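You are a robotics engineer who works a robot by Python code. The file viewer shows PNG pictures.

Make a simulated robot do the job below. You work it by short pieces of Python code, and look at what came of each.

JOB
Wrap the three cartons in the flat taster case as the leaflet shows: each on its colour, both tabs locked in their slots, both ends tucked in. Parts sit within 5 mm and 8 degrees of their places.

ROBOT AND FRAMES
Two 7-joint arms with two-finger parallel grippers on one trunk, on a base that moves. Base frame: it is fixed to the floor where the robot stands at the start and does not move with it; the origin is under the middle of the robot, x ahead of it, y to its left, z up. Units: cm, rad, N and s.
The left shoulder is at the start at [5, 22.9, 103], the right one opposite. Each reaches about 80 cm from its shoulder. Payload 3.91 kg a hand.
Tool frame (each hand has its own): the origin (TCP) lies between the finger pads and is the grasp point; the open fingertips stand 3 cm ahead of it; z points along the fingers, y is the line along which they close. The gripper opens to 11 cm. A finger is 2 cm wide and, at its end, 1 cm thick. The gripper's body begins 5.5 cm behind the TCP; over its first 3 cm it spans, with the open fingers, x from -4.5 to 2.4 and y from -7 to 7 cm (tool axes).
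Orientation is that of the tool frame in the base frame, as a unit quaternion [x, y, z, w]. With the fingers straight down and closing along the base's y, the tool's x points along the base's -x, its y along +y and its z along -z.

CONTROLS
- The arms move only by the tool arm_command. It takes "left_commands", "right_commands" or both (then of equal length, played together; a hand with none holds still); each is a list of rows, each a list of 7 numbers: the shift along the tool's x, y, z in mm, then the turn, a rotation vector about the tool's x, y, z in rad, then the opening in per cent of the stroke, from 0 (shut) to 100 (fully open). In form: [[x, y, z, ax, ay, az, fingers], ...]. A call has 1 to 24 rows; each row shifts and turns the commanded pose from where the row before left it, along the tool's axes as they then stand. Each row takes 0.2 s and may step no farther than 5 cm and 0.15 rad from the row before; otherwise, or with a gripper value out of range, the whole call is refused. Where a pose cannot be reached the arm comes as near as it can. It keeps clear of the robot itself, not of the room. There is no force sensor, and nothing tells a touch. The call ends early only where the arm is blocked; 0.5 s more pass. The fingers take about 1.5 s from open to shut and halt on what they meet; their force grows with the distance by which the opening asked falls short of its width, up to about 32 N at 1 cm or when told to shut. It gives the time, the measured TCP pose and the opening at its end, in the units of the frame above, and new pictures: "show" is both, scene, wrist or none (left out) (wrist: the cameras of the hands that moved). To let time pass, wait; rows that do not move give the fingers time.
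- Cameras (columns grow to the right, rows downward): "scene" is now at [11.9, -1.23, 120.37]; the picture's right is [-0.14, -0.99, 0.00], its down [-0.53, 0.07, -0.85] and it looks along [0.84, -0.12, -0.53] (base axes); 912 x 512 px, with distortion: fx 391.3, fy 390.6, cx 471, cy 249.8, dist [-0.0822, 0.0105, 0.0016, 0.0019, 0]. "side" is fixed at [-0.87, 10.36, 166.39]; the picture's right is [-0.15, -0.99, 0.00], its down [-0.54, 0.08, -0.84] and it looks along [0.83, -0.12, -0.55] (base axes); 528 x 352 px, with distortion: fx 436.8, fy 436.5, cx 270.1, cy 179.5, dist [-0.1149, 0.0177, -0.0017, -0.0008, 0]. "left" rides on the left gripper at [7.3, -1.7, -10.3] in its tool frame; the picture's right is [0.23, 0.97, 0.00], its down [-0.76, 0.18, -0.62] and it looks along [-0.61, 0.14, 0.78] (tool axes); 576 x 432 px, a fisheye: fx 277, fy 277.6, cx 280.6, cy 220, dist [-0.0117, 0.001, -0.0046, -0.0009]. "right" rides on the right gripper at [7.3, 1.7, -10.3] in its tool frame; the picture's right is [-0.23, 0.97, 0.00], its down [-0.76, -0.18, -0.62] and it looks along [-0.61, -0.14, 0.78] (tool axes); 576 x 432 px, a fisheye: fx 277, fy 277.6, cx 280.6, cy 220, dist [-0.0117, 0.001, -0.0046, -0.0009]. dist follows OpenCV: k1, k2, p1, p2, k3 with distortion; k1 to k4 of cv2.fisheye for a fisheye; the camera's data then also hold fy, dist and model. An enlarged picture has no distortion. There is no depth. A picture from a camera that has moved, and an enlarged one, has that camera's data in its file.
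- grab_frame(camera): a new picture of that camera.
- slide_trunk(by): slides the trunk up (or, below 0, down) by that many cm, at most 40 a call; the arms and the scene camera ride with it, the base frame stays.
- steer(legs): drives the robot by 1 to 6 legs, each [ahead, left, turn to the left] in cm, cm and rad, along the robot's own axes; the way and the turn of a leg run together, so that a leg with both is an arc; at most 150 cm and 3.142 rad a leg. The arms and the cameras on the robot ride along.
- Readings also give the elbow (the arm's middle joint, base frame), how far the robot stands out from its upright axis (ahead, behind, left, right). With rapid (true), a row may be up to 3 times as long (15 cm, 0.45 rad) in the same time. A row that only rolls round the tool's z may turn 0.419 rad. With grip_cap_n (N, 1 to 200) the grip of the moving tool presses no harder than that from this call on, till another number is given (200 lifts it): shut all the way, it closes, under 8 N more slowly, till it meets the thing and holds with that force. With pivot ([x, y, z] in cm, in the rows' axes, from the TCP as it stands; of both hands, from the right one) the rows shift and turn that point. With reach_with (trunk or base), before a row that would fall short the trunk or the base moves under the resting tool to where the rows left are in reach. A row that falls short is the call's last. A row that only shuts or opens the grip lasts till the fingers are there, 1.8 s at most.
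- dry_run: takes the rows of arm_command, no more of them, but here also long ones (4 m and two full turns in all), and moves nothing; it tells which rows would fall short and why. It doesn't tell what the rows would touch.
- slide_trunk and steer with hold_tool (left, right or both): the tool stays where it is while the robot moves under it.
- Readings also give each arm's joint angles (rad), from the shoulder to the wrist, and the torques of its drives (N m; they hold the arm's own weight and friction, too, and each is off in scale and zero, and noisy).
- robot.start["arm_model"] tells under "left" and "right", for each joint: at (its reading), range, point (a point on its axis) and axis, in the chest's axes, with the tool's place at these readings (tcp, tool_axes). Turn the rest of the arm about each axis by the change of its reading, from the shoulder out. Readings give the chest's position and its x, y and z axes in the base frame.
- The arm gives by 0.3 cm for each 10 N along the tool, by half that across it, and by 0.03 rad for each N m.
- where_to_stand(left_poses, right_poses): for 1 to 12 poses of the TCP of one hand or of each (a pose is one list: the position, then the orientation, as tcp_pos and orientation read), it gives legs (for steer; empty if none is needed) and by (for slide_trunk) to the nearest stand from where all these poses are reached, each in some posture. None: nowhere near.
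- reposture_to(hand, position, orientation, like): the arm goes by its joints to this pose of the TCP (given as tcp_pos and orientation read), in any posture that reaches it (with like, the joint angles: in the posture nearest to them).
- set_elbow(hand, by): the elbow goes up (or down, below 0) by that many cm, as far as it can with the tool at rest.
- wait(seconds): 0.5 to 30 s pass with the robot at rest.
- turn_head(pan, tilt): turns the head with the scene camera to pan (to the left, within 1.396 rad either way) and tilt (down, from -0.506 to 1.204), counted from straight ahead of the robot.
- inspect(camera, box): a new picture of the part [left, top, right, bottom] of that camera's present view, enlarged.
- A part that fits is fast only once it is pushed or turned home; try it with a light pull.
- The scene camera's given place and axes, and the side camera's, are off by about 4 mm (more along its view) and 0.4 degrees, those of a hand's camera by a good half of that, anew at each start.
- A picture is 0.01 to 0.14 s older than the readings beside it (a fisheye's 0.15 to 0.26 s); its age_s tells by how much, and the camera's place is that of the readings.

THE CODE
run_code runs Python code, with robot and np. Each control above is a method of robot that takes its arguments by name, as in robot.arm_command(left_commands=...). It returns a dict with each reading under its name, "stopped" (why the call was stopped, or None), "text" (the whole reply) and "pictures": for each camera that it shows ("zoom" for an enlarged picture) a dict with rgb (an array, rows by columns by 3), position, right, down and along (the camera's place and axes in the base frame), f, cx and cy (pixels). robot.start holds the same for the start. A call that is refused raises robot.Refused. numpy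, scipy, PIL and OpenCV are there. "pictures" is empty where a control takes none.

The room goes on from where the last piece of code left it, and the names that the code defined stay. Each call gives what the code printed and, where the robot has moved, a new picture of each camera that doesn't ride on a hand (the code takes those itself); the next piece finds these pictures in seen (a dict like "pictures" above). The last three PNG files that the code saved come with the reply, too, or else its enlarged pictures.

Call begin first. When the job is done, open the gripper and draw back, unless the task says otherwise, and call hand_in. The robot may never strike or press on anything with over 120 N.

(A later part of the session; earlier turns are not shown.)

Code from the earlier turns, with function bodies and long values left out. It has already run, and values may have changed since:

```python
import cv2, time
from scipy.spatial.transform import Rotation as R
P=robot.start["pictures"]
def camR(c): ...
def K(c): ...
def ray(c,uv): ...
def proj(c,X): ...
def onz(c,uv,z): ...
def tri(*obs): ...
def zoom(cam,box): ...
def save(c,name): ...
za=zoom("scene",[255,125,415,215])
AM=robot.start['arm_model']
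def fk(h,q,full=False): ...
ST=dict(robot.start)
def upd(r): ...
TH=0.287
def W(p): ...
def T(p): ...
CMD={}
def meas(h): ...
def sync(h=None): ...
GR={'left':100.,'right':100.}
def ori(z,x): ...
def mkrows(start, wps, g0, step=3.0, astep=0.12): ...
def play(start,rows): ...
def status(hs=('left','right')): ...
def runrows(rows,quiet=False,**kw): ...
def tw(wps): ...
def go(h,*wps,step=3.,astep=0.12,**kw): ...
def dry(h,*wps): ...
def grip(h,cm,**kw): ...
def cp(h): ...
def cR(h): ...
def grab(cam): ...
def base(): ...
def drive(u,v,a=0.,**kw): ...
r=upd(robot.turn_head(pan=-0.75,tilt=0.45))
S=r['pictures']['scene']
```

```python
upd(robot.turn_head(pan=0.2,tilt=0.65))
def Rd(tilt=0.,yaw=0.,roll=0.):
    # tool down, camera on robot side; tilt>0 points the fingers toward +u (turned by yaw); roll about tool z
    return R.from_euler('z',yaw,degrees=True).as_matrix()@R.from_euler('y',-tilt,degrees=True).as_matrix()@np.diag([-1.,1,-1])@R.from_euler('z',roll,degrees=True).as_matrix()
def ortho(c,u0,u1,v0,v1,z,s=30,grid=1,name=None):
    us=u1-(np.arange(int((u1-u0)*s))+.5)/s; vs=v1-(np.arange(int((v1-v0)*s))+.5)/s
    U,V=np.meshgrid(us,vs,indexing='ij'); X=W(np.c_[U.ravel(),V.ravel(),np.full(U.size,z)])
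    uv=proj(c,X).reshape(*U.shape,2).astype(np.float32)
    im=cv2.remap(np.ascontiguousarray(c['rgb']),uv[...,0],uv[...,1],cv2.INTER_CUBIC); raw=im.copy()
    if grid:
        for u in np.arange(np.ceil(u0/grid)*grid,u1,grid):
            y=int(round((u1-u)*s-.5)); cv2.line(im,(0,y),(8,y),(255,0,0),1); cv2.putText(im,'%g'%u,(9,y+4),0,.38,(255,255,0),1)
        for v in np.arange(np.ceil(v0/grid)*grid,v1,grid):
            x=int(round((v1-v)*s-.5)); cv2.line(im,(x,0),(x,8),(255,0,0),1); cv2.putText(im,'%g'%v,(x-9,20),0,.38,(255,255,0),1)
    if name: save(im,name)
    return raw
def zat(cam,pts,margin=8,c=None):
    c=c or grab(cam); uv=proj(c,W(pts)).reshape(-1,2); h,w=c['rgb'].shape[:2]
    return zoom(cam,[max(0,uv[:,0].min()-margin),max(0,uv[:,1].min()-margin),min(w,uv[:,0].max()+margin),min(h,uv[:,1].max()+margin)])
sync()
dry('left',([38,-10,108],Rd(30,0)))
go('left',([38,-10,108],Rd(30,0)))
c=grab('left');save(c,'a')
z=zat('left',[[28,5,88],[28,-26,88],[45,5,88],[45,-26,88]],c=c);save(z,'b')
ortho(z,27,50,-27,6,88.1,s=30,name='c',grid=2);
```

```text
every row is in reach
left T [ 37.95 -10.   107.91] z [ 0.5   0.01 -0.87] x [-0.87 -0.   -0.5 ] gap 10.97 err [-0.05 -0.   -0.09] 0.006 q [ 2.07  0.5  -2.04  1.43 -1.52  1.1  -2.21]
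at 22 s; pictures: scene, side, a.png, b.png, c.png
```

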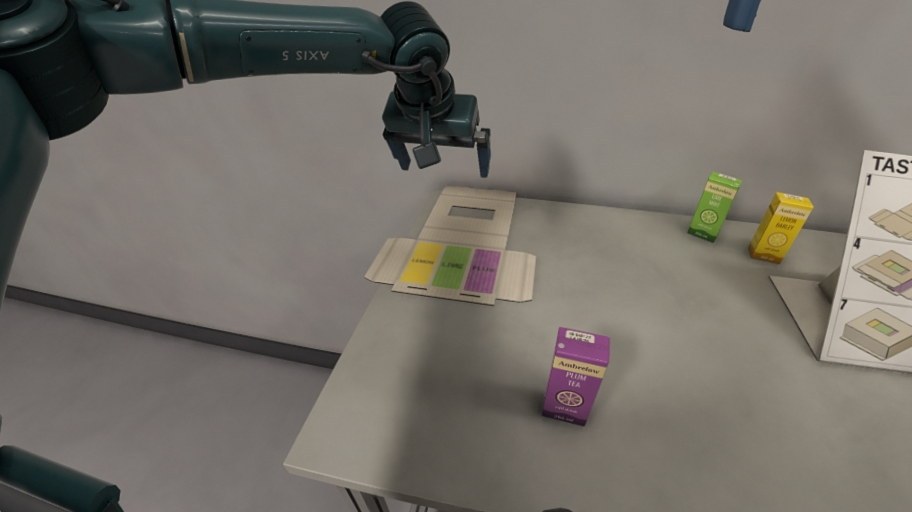

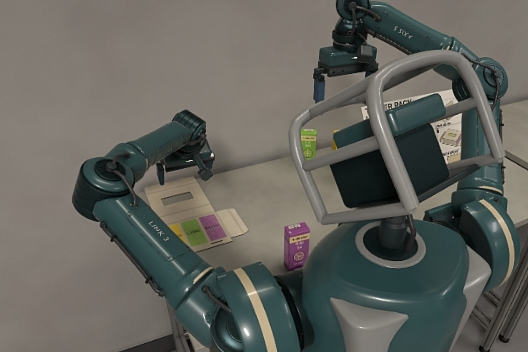

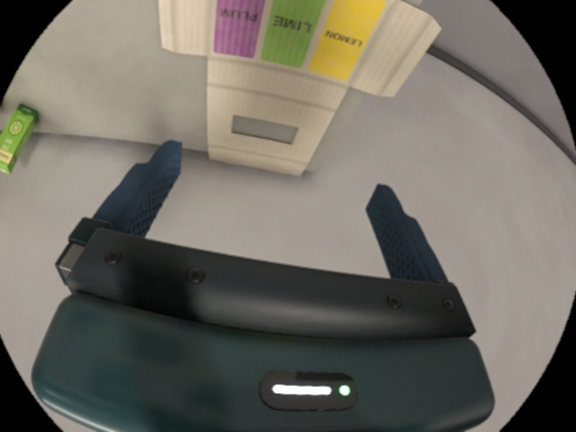

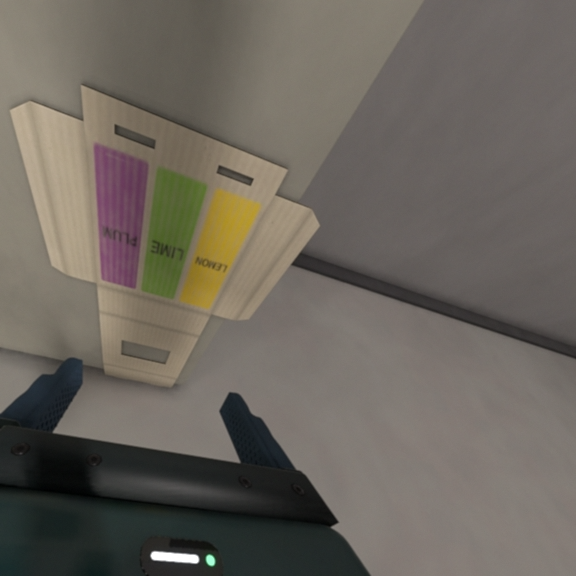

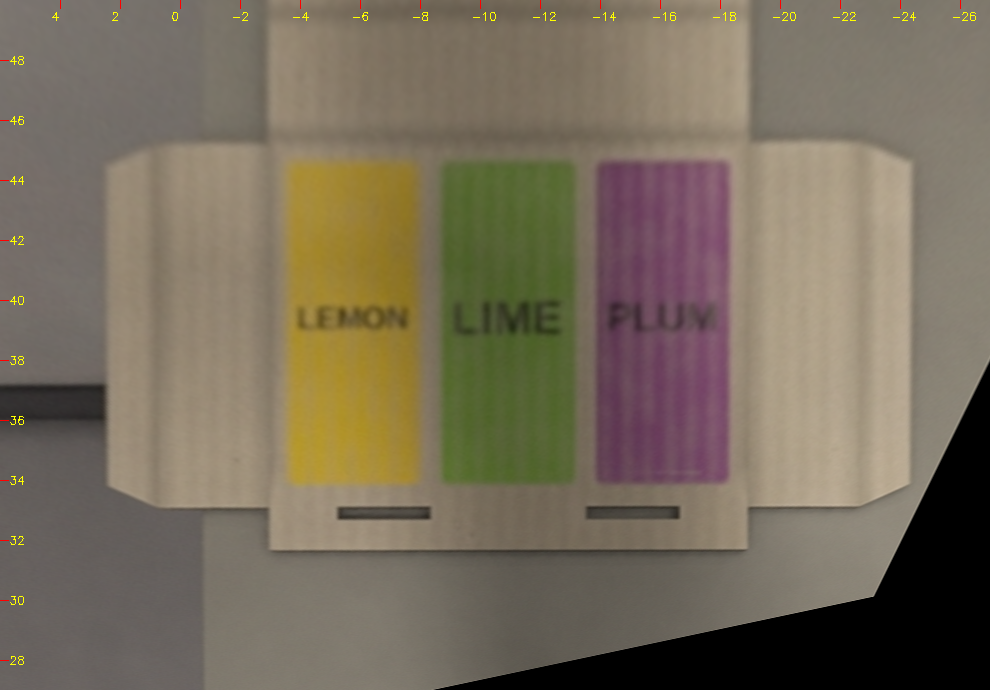

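```python
zL1=z
go('left',([34,-10,103],Rd(5,0)))
c=grab('left');save(c,'a')
zL2=zat('left',[[30,3,88],[30,-25,88],[46,3,88],[46,-25,88]],c=c)
ortho(zL2,27,50,-27,6,88.1,s=30,name='b',grid=2);
zS=zat('scene',[[30,3,88],[30,-25,88],[46,3,88],[46,-25,88]])
ortho(zS,27,50,-27,6,88.1,s=30,name='c',grid=2);
print(T(zL1['position']),T(zL2['position']),T(zS['position']))
```

```text
left T [ 33.78  -9.98 103.11] z [ 0.09 -0.   -1.  ] x [-1.   -0.   -0.09] gap 10.97 err [-0.22  0.02  0.11] 0.005 q [ 1.95  0.44 -1.99  1.25 -1.22  1.39 -2.41]
[ 26.52 -11.82 113.21] [ 25.56 -11.72 112.68] [-12.23 -24.38 131.52]
at 23 s; pictures: scene, side, a.png, b.png, c.png
```

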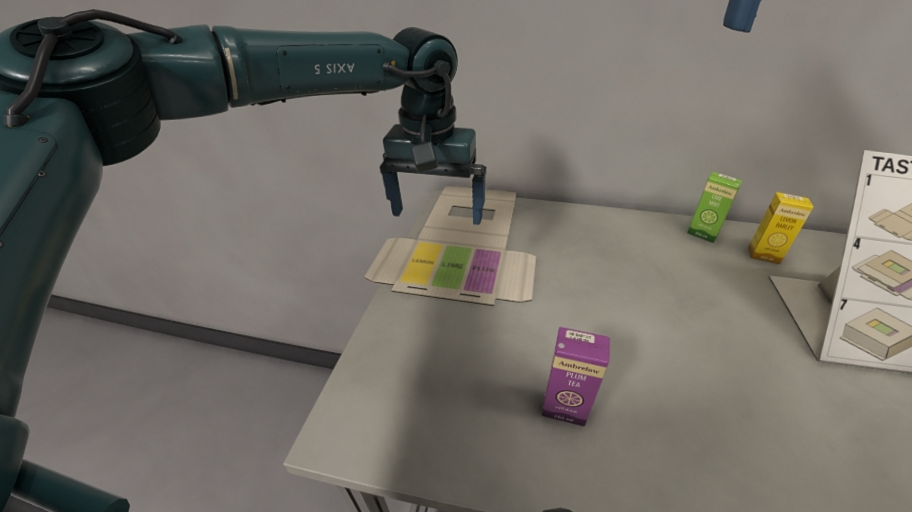

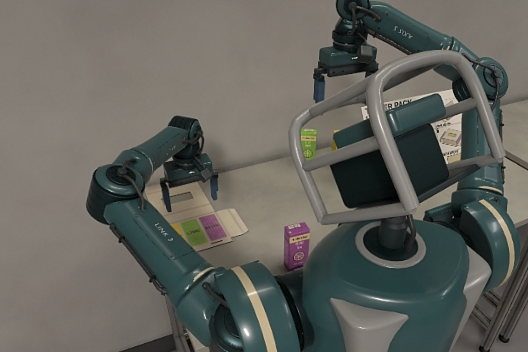

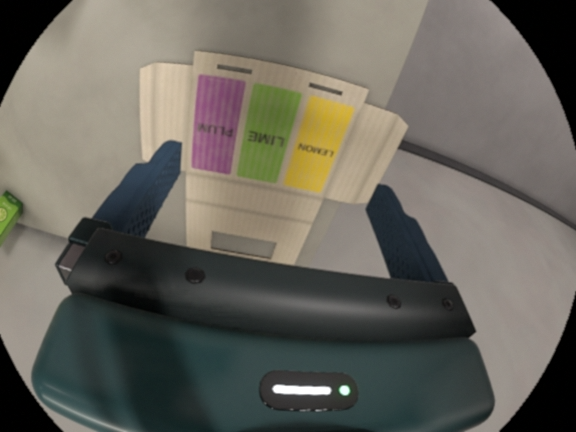

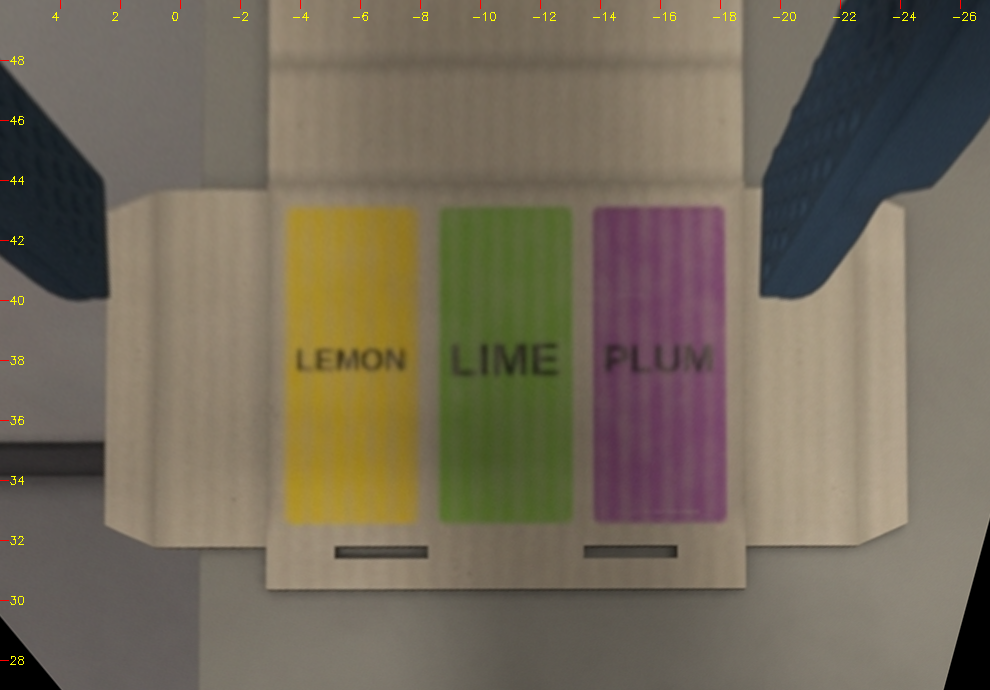

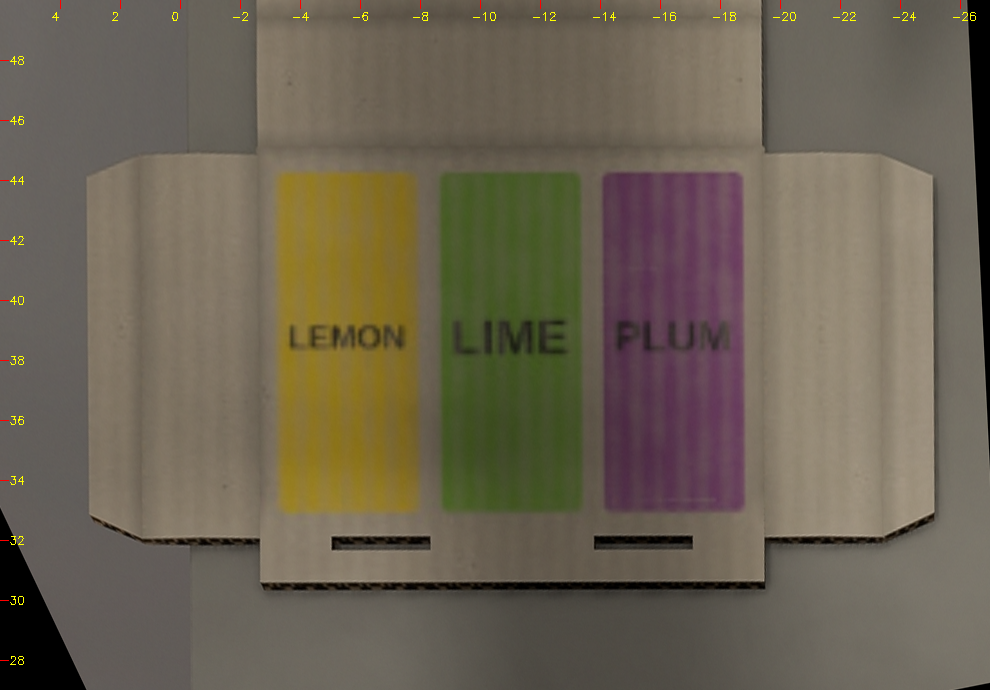

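```python
print({k:(np.round(v,5).tolist() if k!='rgb' else 0) for k,v in zL2.items()})
upd(robot.wait(seconds=0.6)); status(['left'])
c=grab('left')
zL3=zat('left',[[30,3,88],[30,-25,88],[46,3,88],[46,-25,88]],c=c)
print({k:(np.round(v,5).tolist() if k!='rgb' else 0) for k,v in zL3.items()})
ortho(zL3,27,50,-27,6,88.1,s=30,name='b',grid=2);
ortho(c,27,50,-27,6,88.1,s=30,name='c',grid=2);
```

```text
{'position': [83.83, 13.29, 112.68], 'right': [-0.4958, 0.8681, -0.0225], 'down': [0.6238, 0.3741, 0.6863], 'along': [0.6042, 0.3262, -0.727], 'f': 380.8, 'cx': 295.7, 'cy': 458.4, 'age_s': 0.234, 'rgb': 0}
left T [ 33.8   -9.98 103.1 ] z [ 0.09 -0.   -1.  ] x [-1.   -0.   -0.09] gap 10.97 err [-0.2   0.02  0.1 ] 0.007 q [ 1.95  0.44 -1.99  1.25 -1.23  1.38 -2.41]
{'position': [83.84, 13.27, 112.65], 'right': [-0.4962, 0.868, -0.0218], 'down': [0.6233, 0.3736, 0.687], 'along': [0.6045, 0.3272, -0.7264], 'f': 379.2, 'cx': 294.4, 'cy': 457.7, 'age_s': 0.235, 'rgb': 0}
at 24 s; pictures: scene, side, b.png, c.png
```

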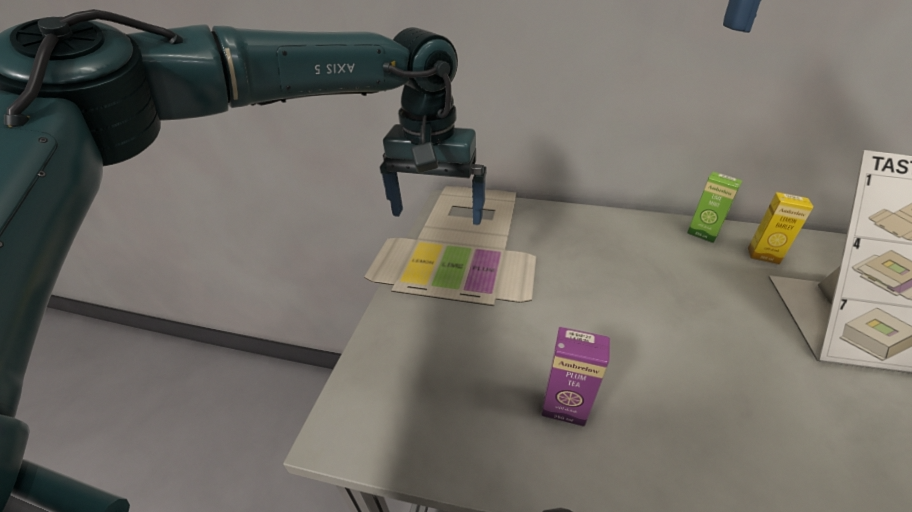

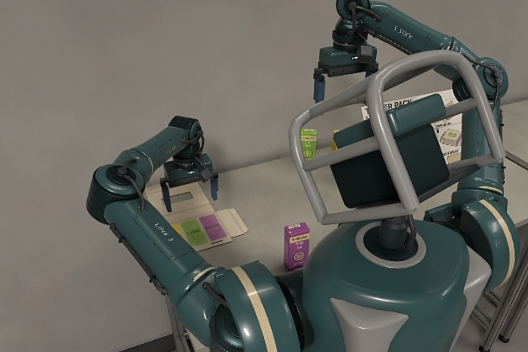

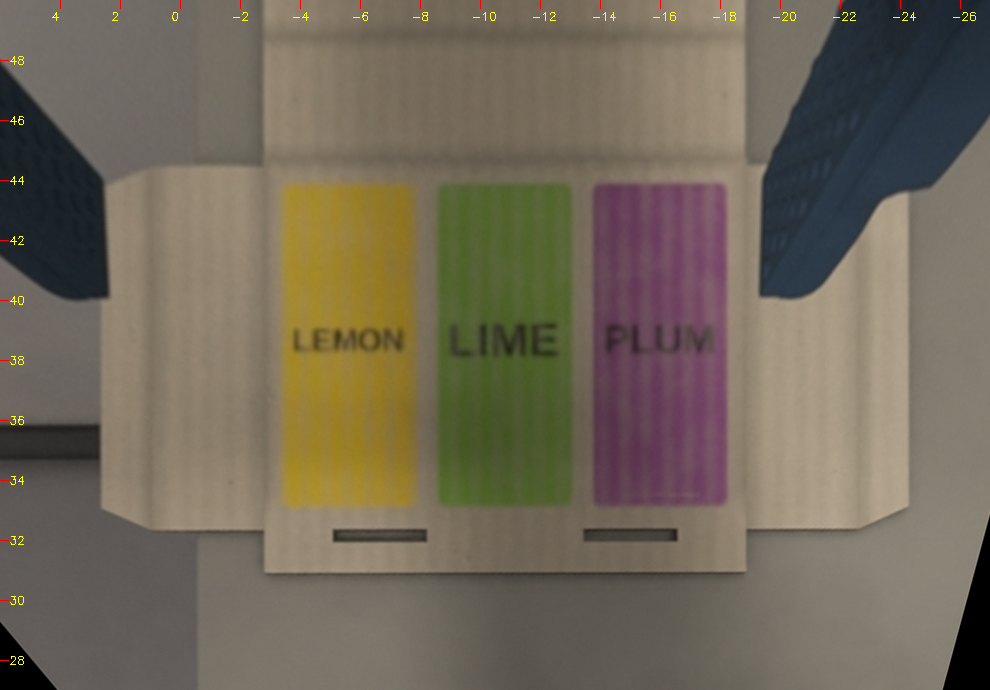

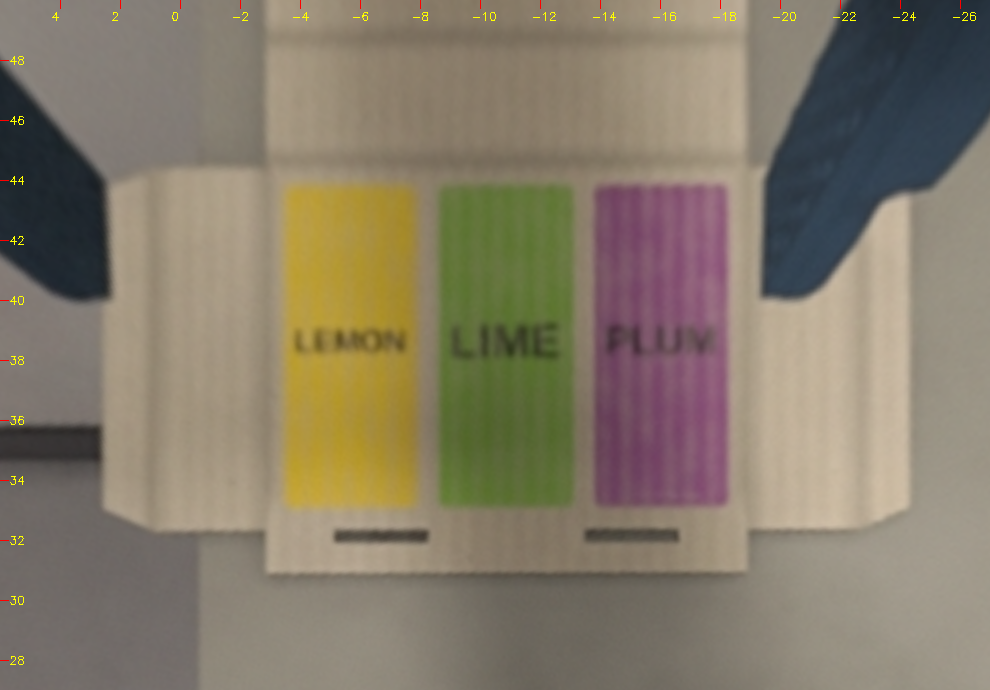

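```python
def settle(t=0.5): upd(robot.wait(seconds=t))
VL=[(zL3,meas('left'))]
PTS=[[31,-2,88],[31,-20,88],[45,-2,88],[45,-20,88]]
for p,Rm in [([34,-10,97],Rd(0,0)),([30,-10,114],Rd(0,0)),([36,-2,103],Rd(15,-50)),([34,-17,103],Rd(15,45)),([22,-10,104],Rd(25,0)),([34,-5,100],Rd(5,-85))]:
    go('left',(p,Rm)); settle()
    z=zat('left',PTS); VL.append((z,meas('left')))
ims=[ortho(z,29,47,-22,0,88.1,s=15) for z,_ in VL]
save(np.vstack([np.hstack(ims[:4]),np.hstack(ims[4:]+[ims[0]*0])]),'a')
```

```text
left T [ 34.01 -10.24  96.95] z [-0.    0.01 -1.  ] x [-1. -0.  0.] gap 10.97 err [ 0.01 -0.24 -0.05] 0.007 q [ 1.83  0.39 -2.03  1.16 -1.2   1.36 -2.46]
left T [ 29.66  -9.9  114.01] z [-0.    0.01 -1.  ] x [-1. -0.  0.] gap 10.97 err [-0.34  0.1   0.01] 0.007 q [ 2.12  0.45 -1.91  1.23 -1.09  1.66 -2.41]
left T [ 33.7   -5.02 107.26] z [ 0.12 -0.1  -0.99] x [-0.85  0.51 -0.16] gap 10.97 err [-2.3  -3.02  4.26] 0.342 q [ 1.66  0.63 -1.36  1.29 -1.57  1.67 -3.01]
left T [ 36.74 -19.71 106.55] z [ 0.02  0.26 -0.97] x [-0.45 -0.86 -0.24] gap 10.97 err [ 2.74 -2.71  3.55] 0.346 q [ 1.73 -0.1  -1.52  0.54 -1.75  1.86 -1.44]
left T [ 23.14 -16.85 108.87] z [ 0.31  0.16 -0.94] x [-0.9  -0.28 -0.35] gap 10.97 err [ 1.14 -6.85  4.87] 0.34 q [ 1.84  0.47 -1.54  1.8  -1.65  1.74 -1.52]
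left T [ 29.81 -10.62 105.46] z [ 0.07 -0.05 -1.  ] x [-0.73  0.68 -0.09] gap 10.97 err [-4.19 -5.62  5.46] 0.732 q [ 1.7   0.58 -1.49  1.44 -1.5   1.65 -3.01]
at 39 s; pictures: scene, side, a.png
```

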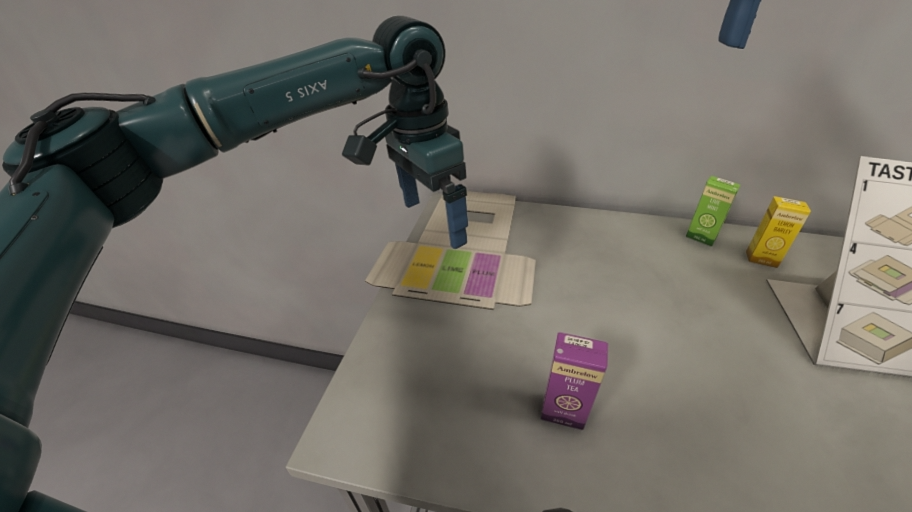

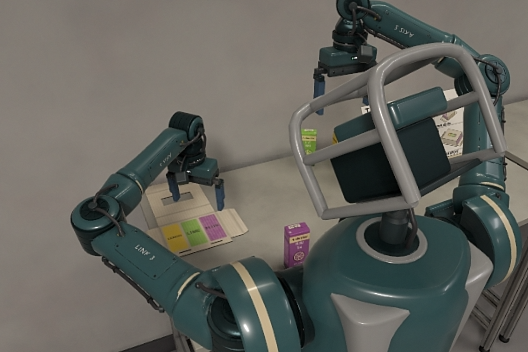

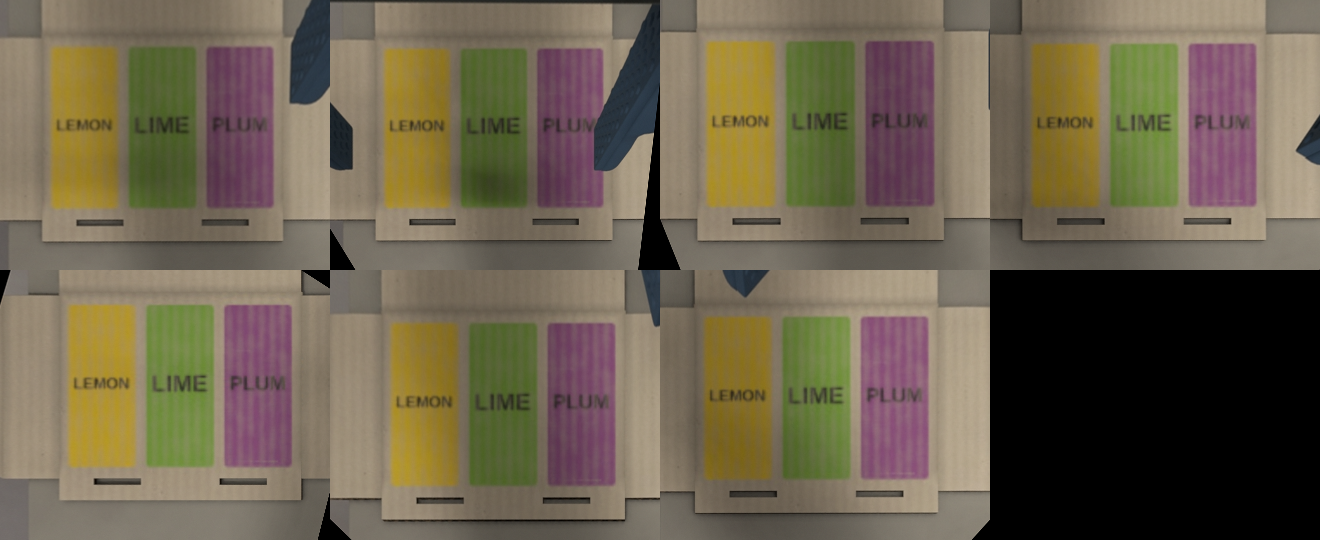

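```python
from scipy.optimize import least_squares
def extra(r):
    keys=('time_s','left_','right_','trunk travel','robot x','stands out','chest ','head pan')
    return [l for l in r['text'].split('\n') if l.strip() and not l.startswith(keys)]
def runrows(rows,quiet=False,tol=1.0,**kw):
    n=max(len(v) for v in rows.values())
    for h in rows:
        while len(rows[h])<n: rows[h].append([0,0,0,0,0,0,rows[h][-1][6]])
    for i in range(0,n,24):
        a={h+'_commands':rows[h][i:i+24] for h in rows}
        r=upd(robot.arm_command(**a,**kw)); ex=extra(r)
        if ex: print('NOTE',ex)
        bad=bool(r.get('stopped')) or any('short' in l for l in ex)
        for h in rows:
            CMD[h]=play(CMD[h],rows[h][i:i+24]); GR[h]=rows[h][i:i+24][-1][6]
            p,Rm=meas(h)
            if np.linalg.norm(p-CMD[h][0])>tol or np.linalg.norm(R.from_matrix(Rm.T@CMD[h][1]).as_rotvec())>0.06*tol: bad=True
        if bad:
            status(rows.keys())
            for h in rows: sync(h)
            raise RuntimeError('stopped or short')
    if not quiet: status(rows.keys())
    return r
def go(h,*wps,step=3.,astep=0.12,resync=True,check=True,**kw):
    if resync:
        p,Rm=meas(h)
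        if np.linalg.norm(p-CMD[h][0])>0.25 or np.linalg.norm(R.from_matrix(Rm.T@CMD[h][1]).as_rotvec())>0.012: sync(h)
    if check:
        rows,_,_=mkrows(CMD[h],tw(wps),GR[h],100,3)
        if len(rows)<=24:
            t=robot.dry_run(**{h+'_commands':rows})['text']
            if 'every row is in reach' not in t: raise RuntimeError('dry: '+t)
    rows,_,_=mkrows(CMD[h],tw(wps),GR[h],step,astep)
    return runrows({h:rows},**kw)
sync()
def patchpts(z,u0=28,u1=48,v0=-23,v1=1,zz=88.1,s=30):
    im=ortho(z,u0,u1,v0,v1,zz,s=s); hsv=cv2.cvtColor(im,cv2.COLOR_RGB2HSV).astype(int); out=[]
    H,Sa=hsv[...,0],hsv[...,1]
    for m in [(H>15)&(H<30)&(Sa>140),(H>35)&(H<60)&(Sa>85),(H>140)&(H<170)&(Sa>70)]:
        m=cv2.morphologyEx(m.astype(np.uint8),cv2.MORPH_CLOSE,np.ones((9,9)))
        cs,_=cv2.findContours(m,cv2.RETR_EXTERNAL,cv2.CHAIN_APPROX_NONE); c_=max(cs,key=cv2.contourArea)
        M=cv2.moments(c_); out.append([u1-(M['m01']/M['m00']+.5)/s,v1-(M['m10']/M['m00']+.5)/s,zz,M['m00']/s/s])
    return np.array(out)
for z,_ in VL: print(T(z['position']),patchpts(z)[:,[0,1,3]].ravel())
```

```text
[ 25.56 -11.75 112.65] [ 38.47  -5.64  45.26  38.49 -10.83  46.93  38.5  -16.01  45.61]
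[ 26.53 -12.16 107.2 ] [ 38.44  -5.82  44.27  38.45 -10.93  45.64  38.52 -15.92  42.26]
[ 22.46 -11.61 124.2 ] [ 38.72  -5.39  47.76  38.75 -10.7   49.42  38.77 -15.99  48.44]
[ 25.27  -1.74 116.22] [ 38.63  -5.02  46.74  38.66 -10.28  48.16  38.66 -15.51  46.86]
[ 34.61 -29.51 114.44] [ 39.27  -6.79  45.81  39.27 -12.01  47.71  39.28 -17.21  46.77]
[ 13.96 -22.24 115.86] [ 38.03  -6.31  46.39  38.03 -11.55  47.89  38.04 -16.78  46.94]
[ 22.64  -6.3  115.21] [ 38.45  -5.19  46.55  38.47 -10.43  47.94  38.48 -15.65  46.77]
at 39 s; pictures: none, as the robot has not moved
```

```python
def corr(c,x):
    c=dict(c); Rc=camR(c); c['position']=np.array(c['position'])+Rc@x[:3]; Rn=Rc@R.from_rotvec(x[3:6]).as_matrix()
    c['right'],c['down'],c['along']=Rn.T; return c
obsL=[]
for i,(z,_) in enumerate(VL):
    pp=patchpts(z)
    for j in range(3):
        if i==1 and j==2: continue
        obsL.append((z,j,proj(z,W(pp[j,:3]))))
def res(x):
    out=[]
    for z,j,uv in obsL:
        out+=list((T(onz(corr(z,x[:6]),uv,x[6]))[:2]-x[7+2*j:9+2*j])/0.06)
    return np.r_[out,x[:3]/0.2,x[3:6]/0.004]
s=least_squares(res,np.r_[np.zeros(6),88,38.5,-5.6,38.5,-10.8,38.5,-16]); print(np.round(s.x,4).tolist()); print(np.round(s.fun*0.06,2))
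print('sd',np.sqrt(np.diag(np.linalg.inv(s.jac.T@s.jac))).round(4).tolist())
CAL={'left':s.x[:6],'right':np.zeros(6),'scene':np.zeros(6),'side':np.zeros(6)}
ZB=s.x[6]
```

```text
[0.0734, 0.1088, 0.179, 0.0023, -0.0024, 0.0024, 86.3455, 39.5786, -5.1934, 39.5749, -10.7481, 39.5642, -16.2832]
[-0.08  0.02 -0.08  0.04 -0.08  0.03  0.04 -0.02  0.04 -0.02 -0.    0.12  0.01  0.12  0.02  0.12 -0.   -0.05  0.01 -0.06 -0.   -0.07  0.01 -0.01 -0.    0.
  0.01  0.    0.04 -0.07  0.03 -0.08  0.04 -0.09 -0.    0.01 -0.    0.    0.   -0.    0.02  0.03  0.05  0.03 -0.04  0.04]
sd [0.0741, 0.0932, 0.1303, 0.002, 0.0022, 0.0029, 0.1205, 0.0392, 0.0408, 0.0352, 0.035, 0.0404, 0.0413]
at 39 s; pictures: none, as the robot has not moved
```

```python
_zoom=zoom
def zoom(cam,box): return corr(robot.inspect(camera=cam,box=[int(b) for b in box])["pictures"]["zoom"],CAL[cam])
def grab(cam): return corr(robot.grab_frame(camera=cam)['pictures'][cam],CAL[cam])
ortho(corr(zL3,CAL['left']),29,52,-27,6,ZB,s=30,name='a',grid=2);
go('left',([44,-10,108],Rd(25,0))); settle()
z=zat('left',[[48,-1,86],[48,-21,86],[69,-1,86],[69,-21,86]]); save(z,'b')
ortho(z,44,72,-24,3,ZB,s=30,name='c',grid=2);
print(patchpts(zS,zz=ZB,u0=28,u1=50))
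```

```text
NOTE ["left joints allow a turn about the tool's z of: [0.349, -5.585]"]
left T [ 44.08 -10.41 108.09] z [ 0.42 -0.   -0.91] x [-0.91 -0.01 -0.42] gap 10.97 err [ 0.08 -0.41  0.09] 0.007 q [ 1.71  0.34 -1.46  0.94 -1.8   1.42 -2.52]
[[ 40.64  -4.83  86.35  54.68]
 [ 40.64 -10.49  86.35  56.64]
 [ 40.67 -16.14  86.35  55.35]]
at 41 s; pictures: scene, side, a.png, b.png, c.png
```

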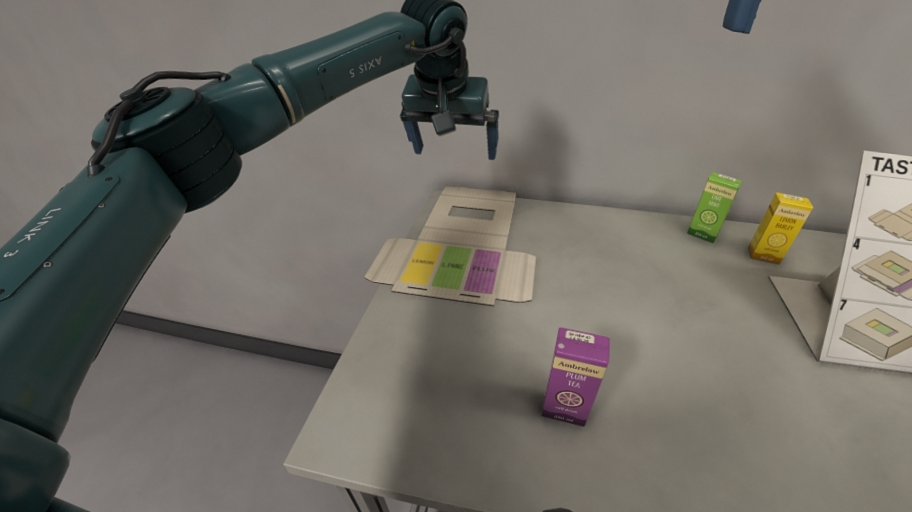

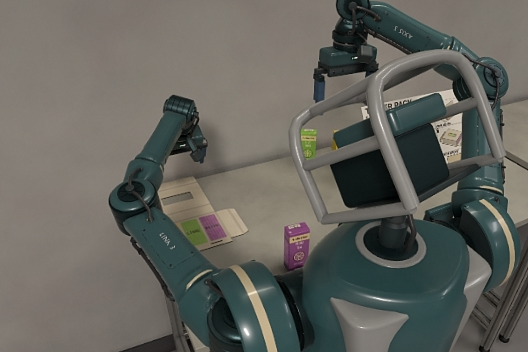

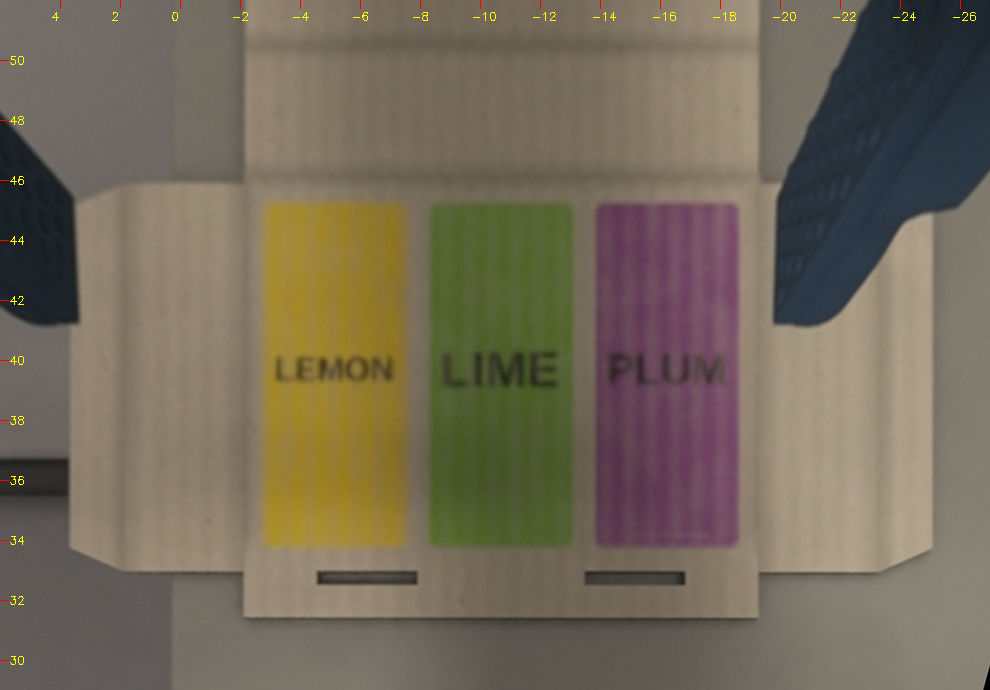

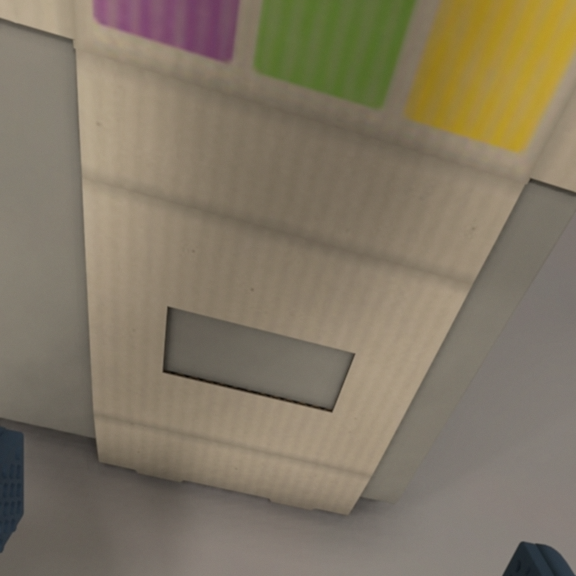

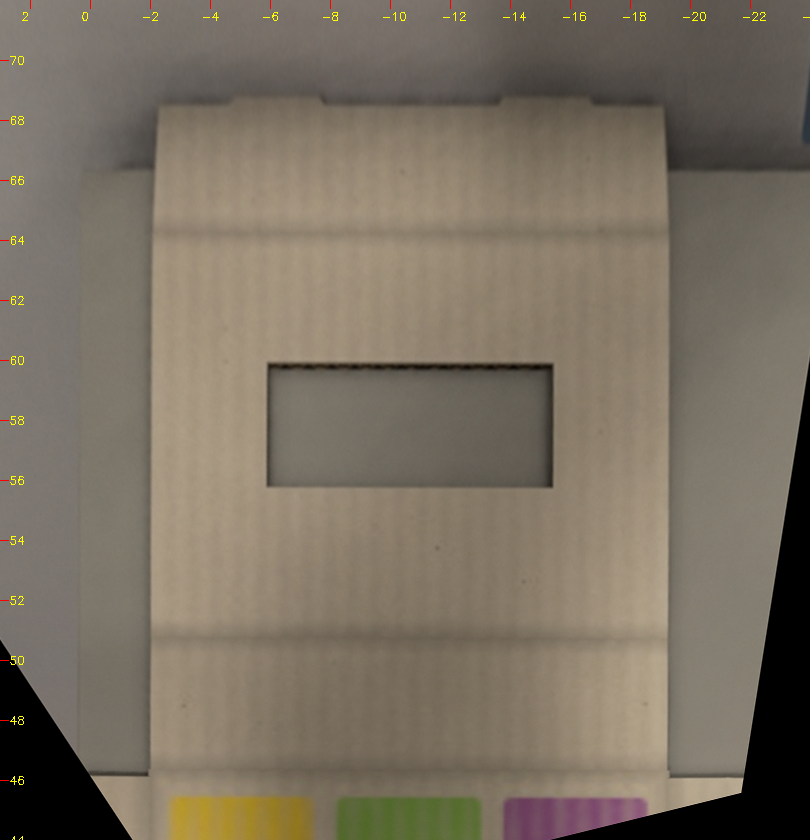

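```python
go('left',([20,-14,112],Rd(35,-25))); upd(robot.turn_head(pan=-0.25,tilt=0.62)); settle()
cL=grab('left'); save(cL,'a')
zp=zat('scene',[[12,-26,86],[20,-35,86],[12,-26,100],[20,-35,100]])
zq=zat('scene',[[52,-52,86],[62,-74,86],[52,-52,100],[62,-74,100]])
save(zp,'b');save(zq,'c')
```

```text
NOTE ["left joints allow a turn about the tool's z of: [0.698, -5.236]"]
left T [ 20.13 -14.05 112.03] z [ 0.52 -0.24 -0.82] x [-0.74  0.34 -0.58] gap 10.97 err [ 0.13 -0.05  0.03] 0.006 q [ 1.75  0.85 -1.31  2.17 -1.73  1.45 -2.23]
at 45 s; pictures: scene, side, a.png, b.png, c.png
```

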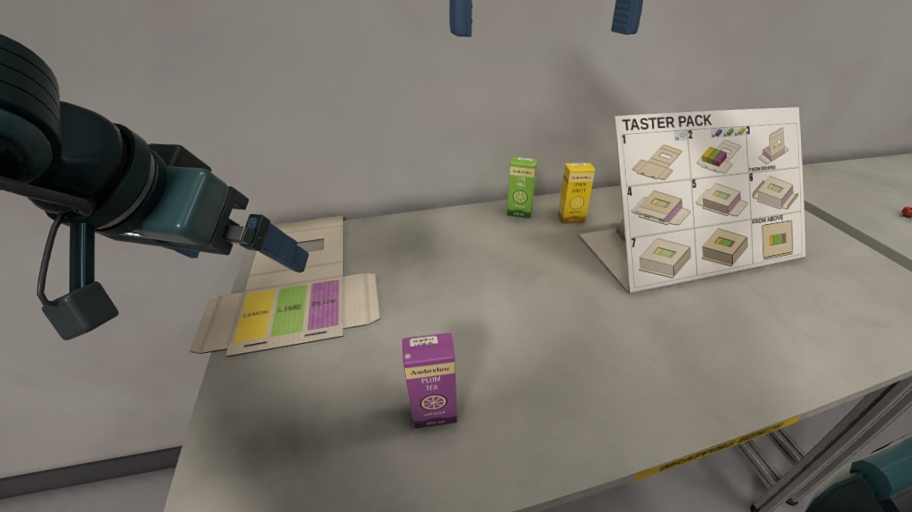

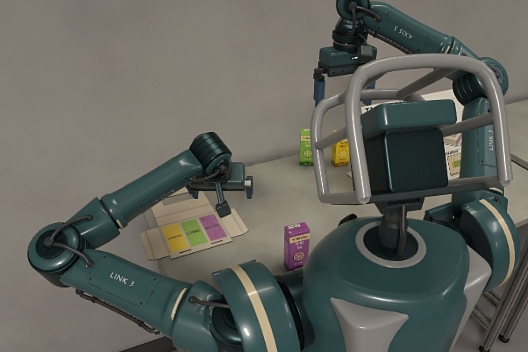

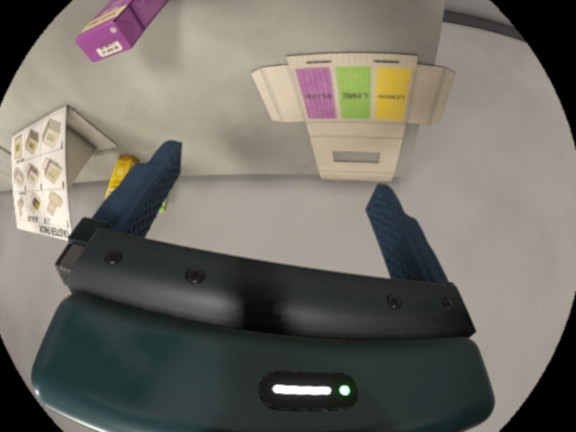

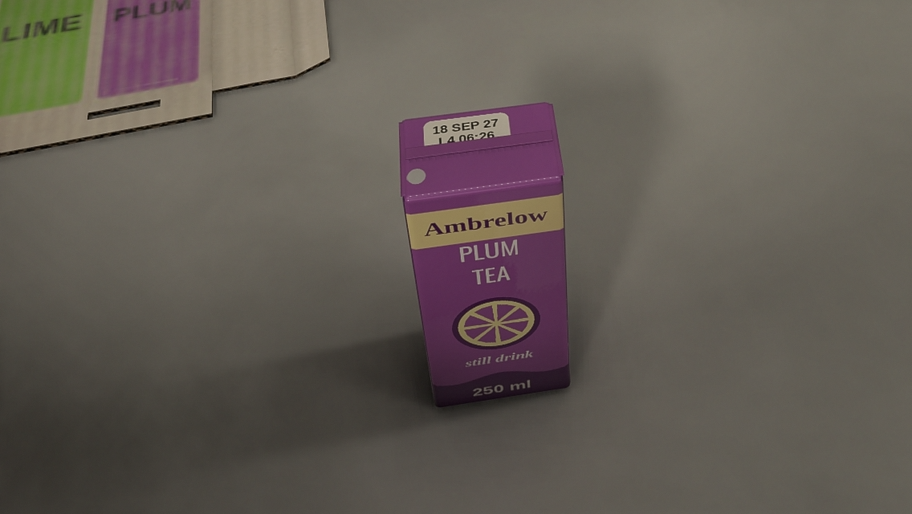

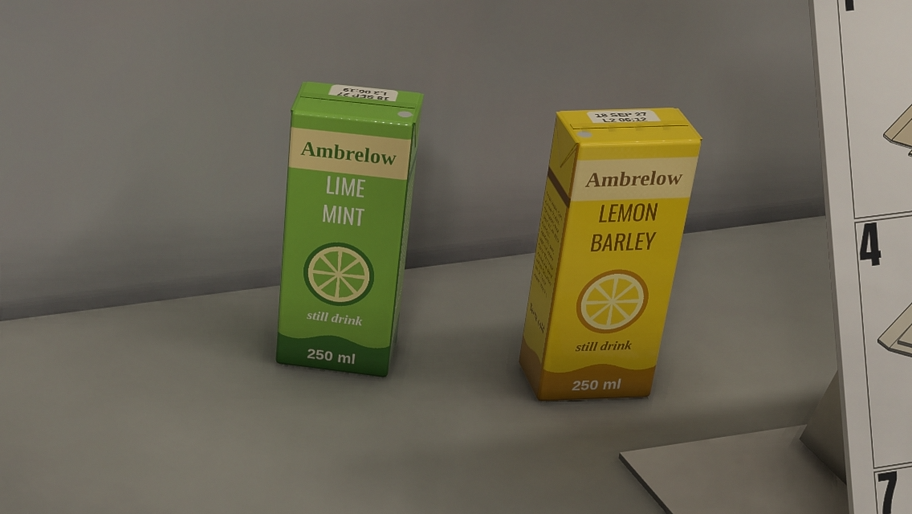

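```python
PC=np.array([[39.58,-5.19,ZB],[39.575,-10.75,ZB],[39.565,-16.28,ZB]])
zS2=zat('scene',PTS)
obsS=[]
for z in (zS,zS2,za):
    pp=patchpts(z,zz=ZB,u0=28,u1=52)
    print(pp[:,:2].ravel())
    for j in range(3): obsS.append((z,j,proj(z,W(pp[j,:3]))))
def res(x):
    out=[]
    for z,j,uv in obsS: out+=list((T(onz(corr(z,x),uv,ZB))-PC[j])[:2]/0.15)
    return np.r_[out,x[:3]/0.4,x[3:6]/0.006]
s=least_squares(res,np.zeros(6)); print(s.x.round(4).tolist(),(s.fun*.15).round(2))
CAL['scene']=s.x
zp_,zq_=corr(zp,s.x),corr(zq,s.x)
ZT=86.03
def ont(c,uv,z): return T(onz(c,uv,z))
print('plum',ont(zp_,[(436,407),(570,387)],ZT),ont(zp_,[(403,197),(563,176),(552,102),(400,121)],ZT+12.9))
print('lime',ont(zq_,[(276,364),(388,377)],ZT),ont(zq_,[(291,110),(417,121),(423,93),(303,82)],ZT+12.9))
print('lemon',ont(zq_,[(540,401),(650,396),(519,368)],ZT),ont(zq_,[(577,143),(702,139),(681,108),(556,111)],ZT+12.9))
S=grab('scene'); print('leaf',ont(S,[(580,234),(631,292),(806,258)],ZT), tri((S,(615,116)),(corr(P['scene'],s.x),(546,42))))
print(T(tri((S,(615,116)),(corr(P['scene'],s.x),(546,42)))[0]))
save(zS2,'a')
```

```text
[ 40.64  -4.83  40.64 -10.49  40.67 -16.14]
[ 40.63  -4.93  40.65 -10.59  40.69 -16.23]
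[ 41.72  -5.22  41.76 -10.93  41.8  -16.62]
[-0.038, 0.4532, 0.0379, -0.0037, 0.0009, -0.0001] [-0.02 -0.01 -0.01 -0.03  0.03 -0.07  0.01  0.04  0.03  0.    0.08 -0.03 -0.04  0.06 -0.01  0.03  0.02 -0.01 -0.01  0.17  0.01 -0.09  0.02 -0.  ]
plum [[ 14.   -27.98  86.03]
 [ 13.49 -33.23  86.03]] [[ 13.9  -27.98  98.93]
 [ 13.42 -33.24  98.93]
 [ 16.7  -33.58  98.93]
 [ 17.18 -28.25  98.93]]
lime [[ 59.51 -55.43  86.03]
 [ 57.06 -60.14  86.03]] [[ 59.33 -55.31  98.93]
 [ 56.86 -60.16  98.93]
 [ 59.64 -61.58  98.93]
 [ 62.15 -56.86  98.93]]
lemon [[ 53.31 -66.13  86.03]
 [ 52.43 -71.25  86.03]
 [ 56.28 -66.46  86.03]] [[ 53.07 -65.78  98.93]
 [ 52.12 -71.06  98.93]
 [ 55.28 -71.82  98.93]
 [ 56.35 -66.4   98.93]]
leaf [[  48.48  -67.99   86.03]
 [  29.44  -68.07   86.03]
 [  28.87 -109.9    86.03]] (array([116.21, -34.56, 112.79]), array([0.1, 0.1]))
[ 43.07 -66.78 112.79]
at 45 s; pictures: a.png
```

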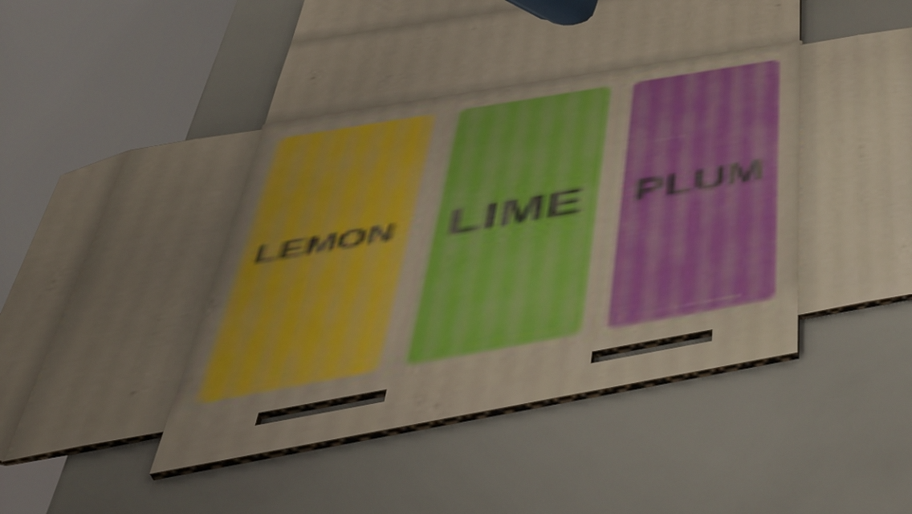

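```python
def chestpose(b=None,zc=None):
    if b is None: b=base()
    if zc is None: zc=ST['chest position'][2]
    return np.array([b[0],b[1],zc]),R.from_euler('z',b[2]).as_matrix()
def ik(h,p,Rm,b=None,zc=None,q0=None,n=1,seed=0):
    cpos,Rc=chestpose(b,zc); pl=Rc.T@(np.array(p,float)-cpos); Rl=Rc.T@Rm
    rg=np.array(AM[h]['range']); mid=rg.mean(1); half=(rg[:,1]-rg[:,0])/2
    rs=np.random.RandomState(seed); out=[]
    for k in range(n):
        q=np.array(q0 if (q0 is not None and k==0) else ([1.6,0.7,-1.3,1.4,-1.2,1.3,-2 if k%2==0 else 0.5]+rs.randn(7)*(0.0 if k<2 else 0.7)),float)
        q=np.clip(q,rg[:,0]+.01,rg[:,1]-.01)
        for it in range(90):
            pos,Rt,pts,axs=fk(h,q,True)
            e=np.r_[(pl-pos)/30,R.from_matrix(Rl@Rt.T).as_rotvec()]
            J=np.r_[np.cross(axs,pos-pts).T/30,axs.T]
            Jp=J.T@np.linalg.inv(J@J.T+1e-3*np.eye(6))
            x=(q-mid)/half; g=-x**5*0.25 if it<75 else 0*x
            dq=Jp@e+(np.eye(7)-Jp@J)@g
            dq*=min(1,0.3/(np.abs(dq).max()+1e-9)); q=np.clip(q+dq,rg[:,0],rg[:,1])
        pos,Rt,pts,axs=fk(h,q,True)
        err=np.linalg.norm(pl-pos)+30*np.linalg.norm(R.from_matrix(Rl@Rt.T).as_rotvec())
        mar=np.minimum(q-rg[:,0],rg[:,1]-q).min()
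        out.append((err,mar,q,pts@Rc.T+cpos))
    out.sort(key=lambda o:(o[0]>0.3)*o[0]-o[1]); return out[0]
def rep(h,p,Rm,b=None,zc=None,n=4,q0=None,tag=''):
    e,m,q,pts=ik(h,p,Rm,b,zc,n=n,q0=q0); print(tag,h,'err %.2f mar %.2f'%(e,m),q,'elbow',pts[3].round(0),'wrist',pts[5].round(0)); return q
for h,v in (('left',-11),('right',-11)):
  for zc in (105,115,125):
    for b in ([-24,-26,0],):
        rep(h,[18,v,90],Rd(-20,15,180),b,zc,tag='lay %d'%zc)
for zc in (105,115):
    rep('right',[13.7,-30.6,92.5],Rd(70,-5,180),[-45,-20,0],zc,tag='plum')
    rep('left',[13.7,-30.6,92.5],Rd(70,-5,180),[-45,-45,0],zc,tag='plum')
    rep('left',[58.3,-57.8,92.5],Rd(70,-27,180),[-18,-60,0],zc,tag='lime')
    rep('right',[58.3,-57.8,92.5],Rd(70,-27,180),[-18,-25,0],zc,tag='lime')
    rep('left',[54.4,-68.9,97],Rd(20,-100,180),[-14,-70,-0.5],zc,tag='lemon')
```

```text
lay 105 left err 0.00 mar 0.41 [ 1.8   0.66 -1.79  1.67 -1.07  1.59  1.23] elbow [  6.  14. 110.] wrist [ 24.  -9. 108.]
lay 115 left err 0.00 mar 0.51 [ 1.53  0.66 -1.74  1.65 -1.29  1.5   1.22] elbow [  7.  14. 114.] wrist [ 24.  -9. 108.]
lay 125 left err 0.00 mar 0.60 [ 1.27  0.61 -1.68  1.52 -1.48  1.41  1.15] elbow [  6.  13. 117.] wrist [ 24.  -9. 108.]
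lay 105 right err 0.10 mar 0.00 [ 1.71 -0.4  -1.73  0.7  -1.07  1.77  0.84] elbow [  9. -35. 108.] wrist [ 24.  -9. 108.]
lay 115 right err 1.26 mar 0.00 [ 1.46 -0.4  -1.7   0.65 -1.31  1.68  0.81] elbow [  9. -35. 112.] wrist [ 25. -10. 108.]
lay 125 right err 10.61 mar 0.00 [ 1.21 -0.4  -1.63  0.38 -1.59  1.6   0.65] elbow [  7. -35. 115.] wrist [ 28. -15. 106.]
plum right err 0.00 mar 0.57 [ 1.22  0.54 -1.35  1.89  0.1  -1.44 -1.75] elbow [-14. -57.  96.] wrist [ -4. -29.  99.]
plum left err 0.00 mar 0.54 [ 1.25  0.76 -1.38  1.97  0.18 -1.14 -1.8 ] elbow [-17.  -2.  98.] wrist [ -4. -29.  99.]
lime left err 0.00 mar 0.60 [ 1.42  0.2  -1.47  0.86 -2.25  0.36  0.56] elbow [ 17. -33. 101.] wrist [ 42. -50.  99.]
lime right err 0.00 mar 0.89 [ 1.3   0.49 -1.21  0.98  0.14 -0.98 -1.89] elbow [ 14. -61.  98.] wrist [ 42. -50.  99.]
lemon left err 0.00 mar 0.44 [ 1.78  0.78 -1.61  0.96 -1.21  1.57 -1.04] elbow [ 31. -45. 110.] wrist [ 56. -62. 115.]
plum right err 0.00 mar 0.71 [ 0.88  0.49 -1.24  1.77 -0.2  -1.29 -1.77] elbow [-18. -56.  98.] wrist [ -4. -29.  99.]
plum left err 0.00 mar 0.66 [ 0.94  0.71 -1.31  1.85 -0.1  -1.02 -1.75] elbow [-20.  -3. 101.] wrist [ -4. -29.  99.]
lime left err 0.00 mar 0.50 [ 1.38  0.1  -1.84  0.66  0.34 -0.1  -1.77] elbow [ 17. -36. 108.] wrist [ 42. -50.  99.]
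lime right err 0.00 mar 0.77 [ 1.09  0.38 -1.05  0.81 -0.14 -0.83 -1.79] elbow [ 14. -58. 102.] wrist [ 42. -50.  99.]
lemon left err 0.00 mar 0.60 [ 1.54  0.82 -1.52  1.03 -1.3   1.41 -1.06] elbow [ 31. -45. 114.] wrist [ 56. -62. 115.]
at 45 s; pictures: none, as the robot has not moved
```

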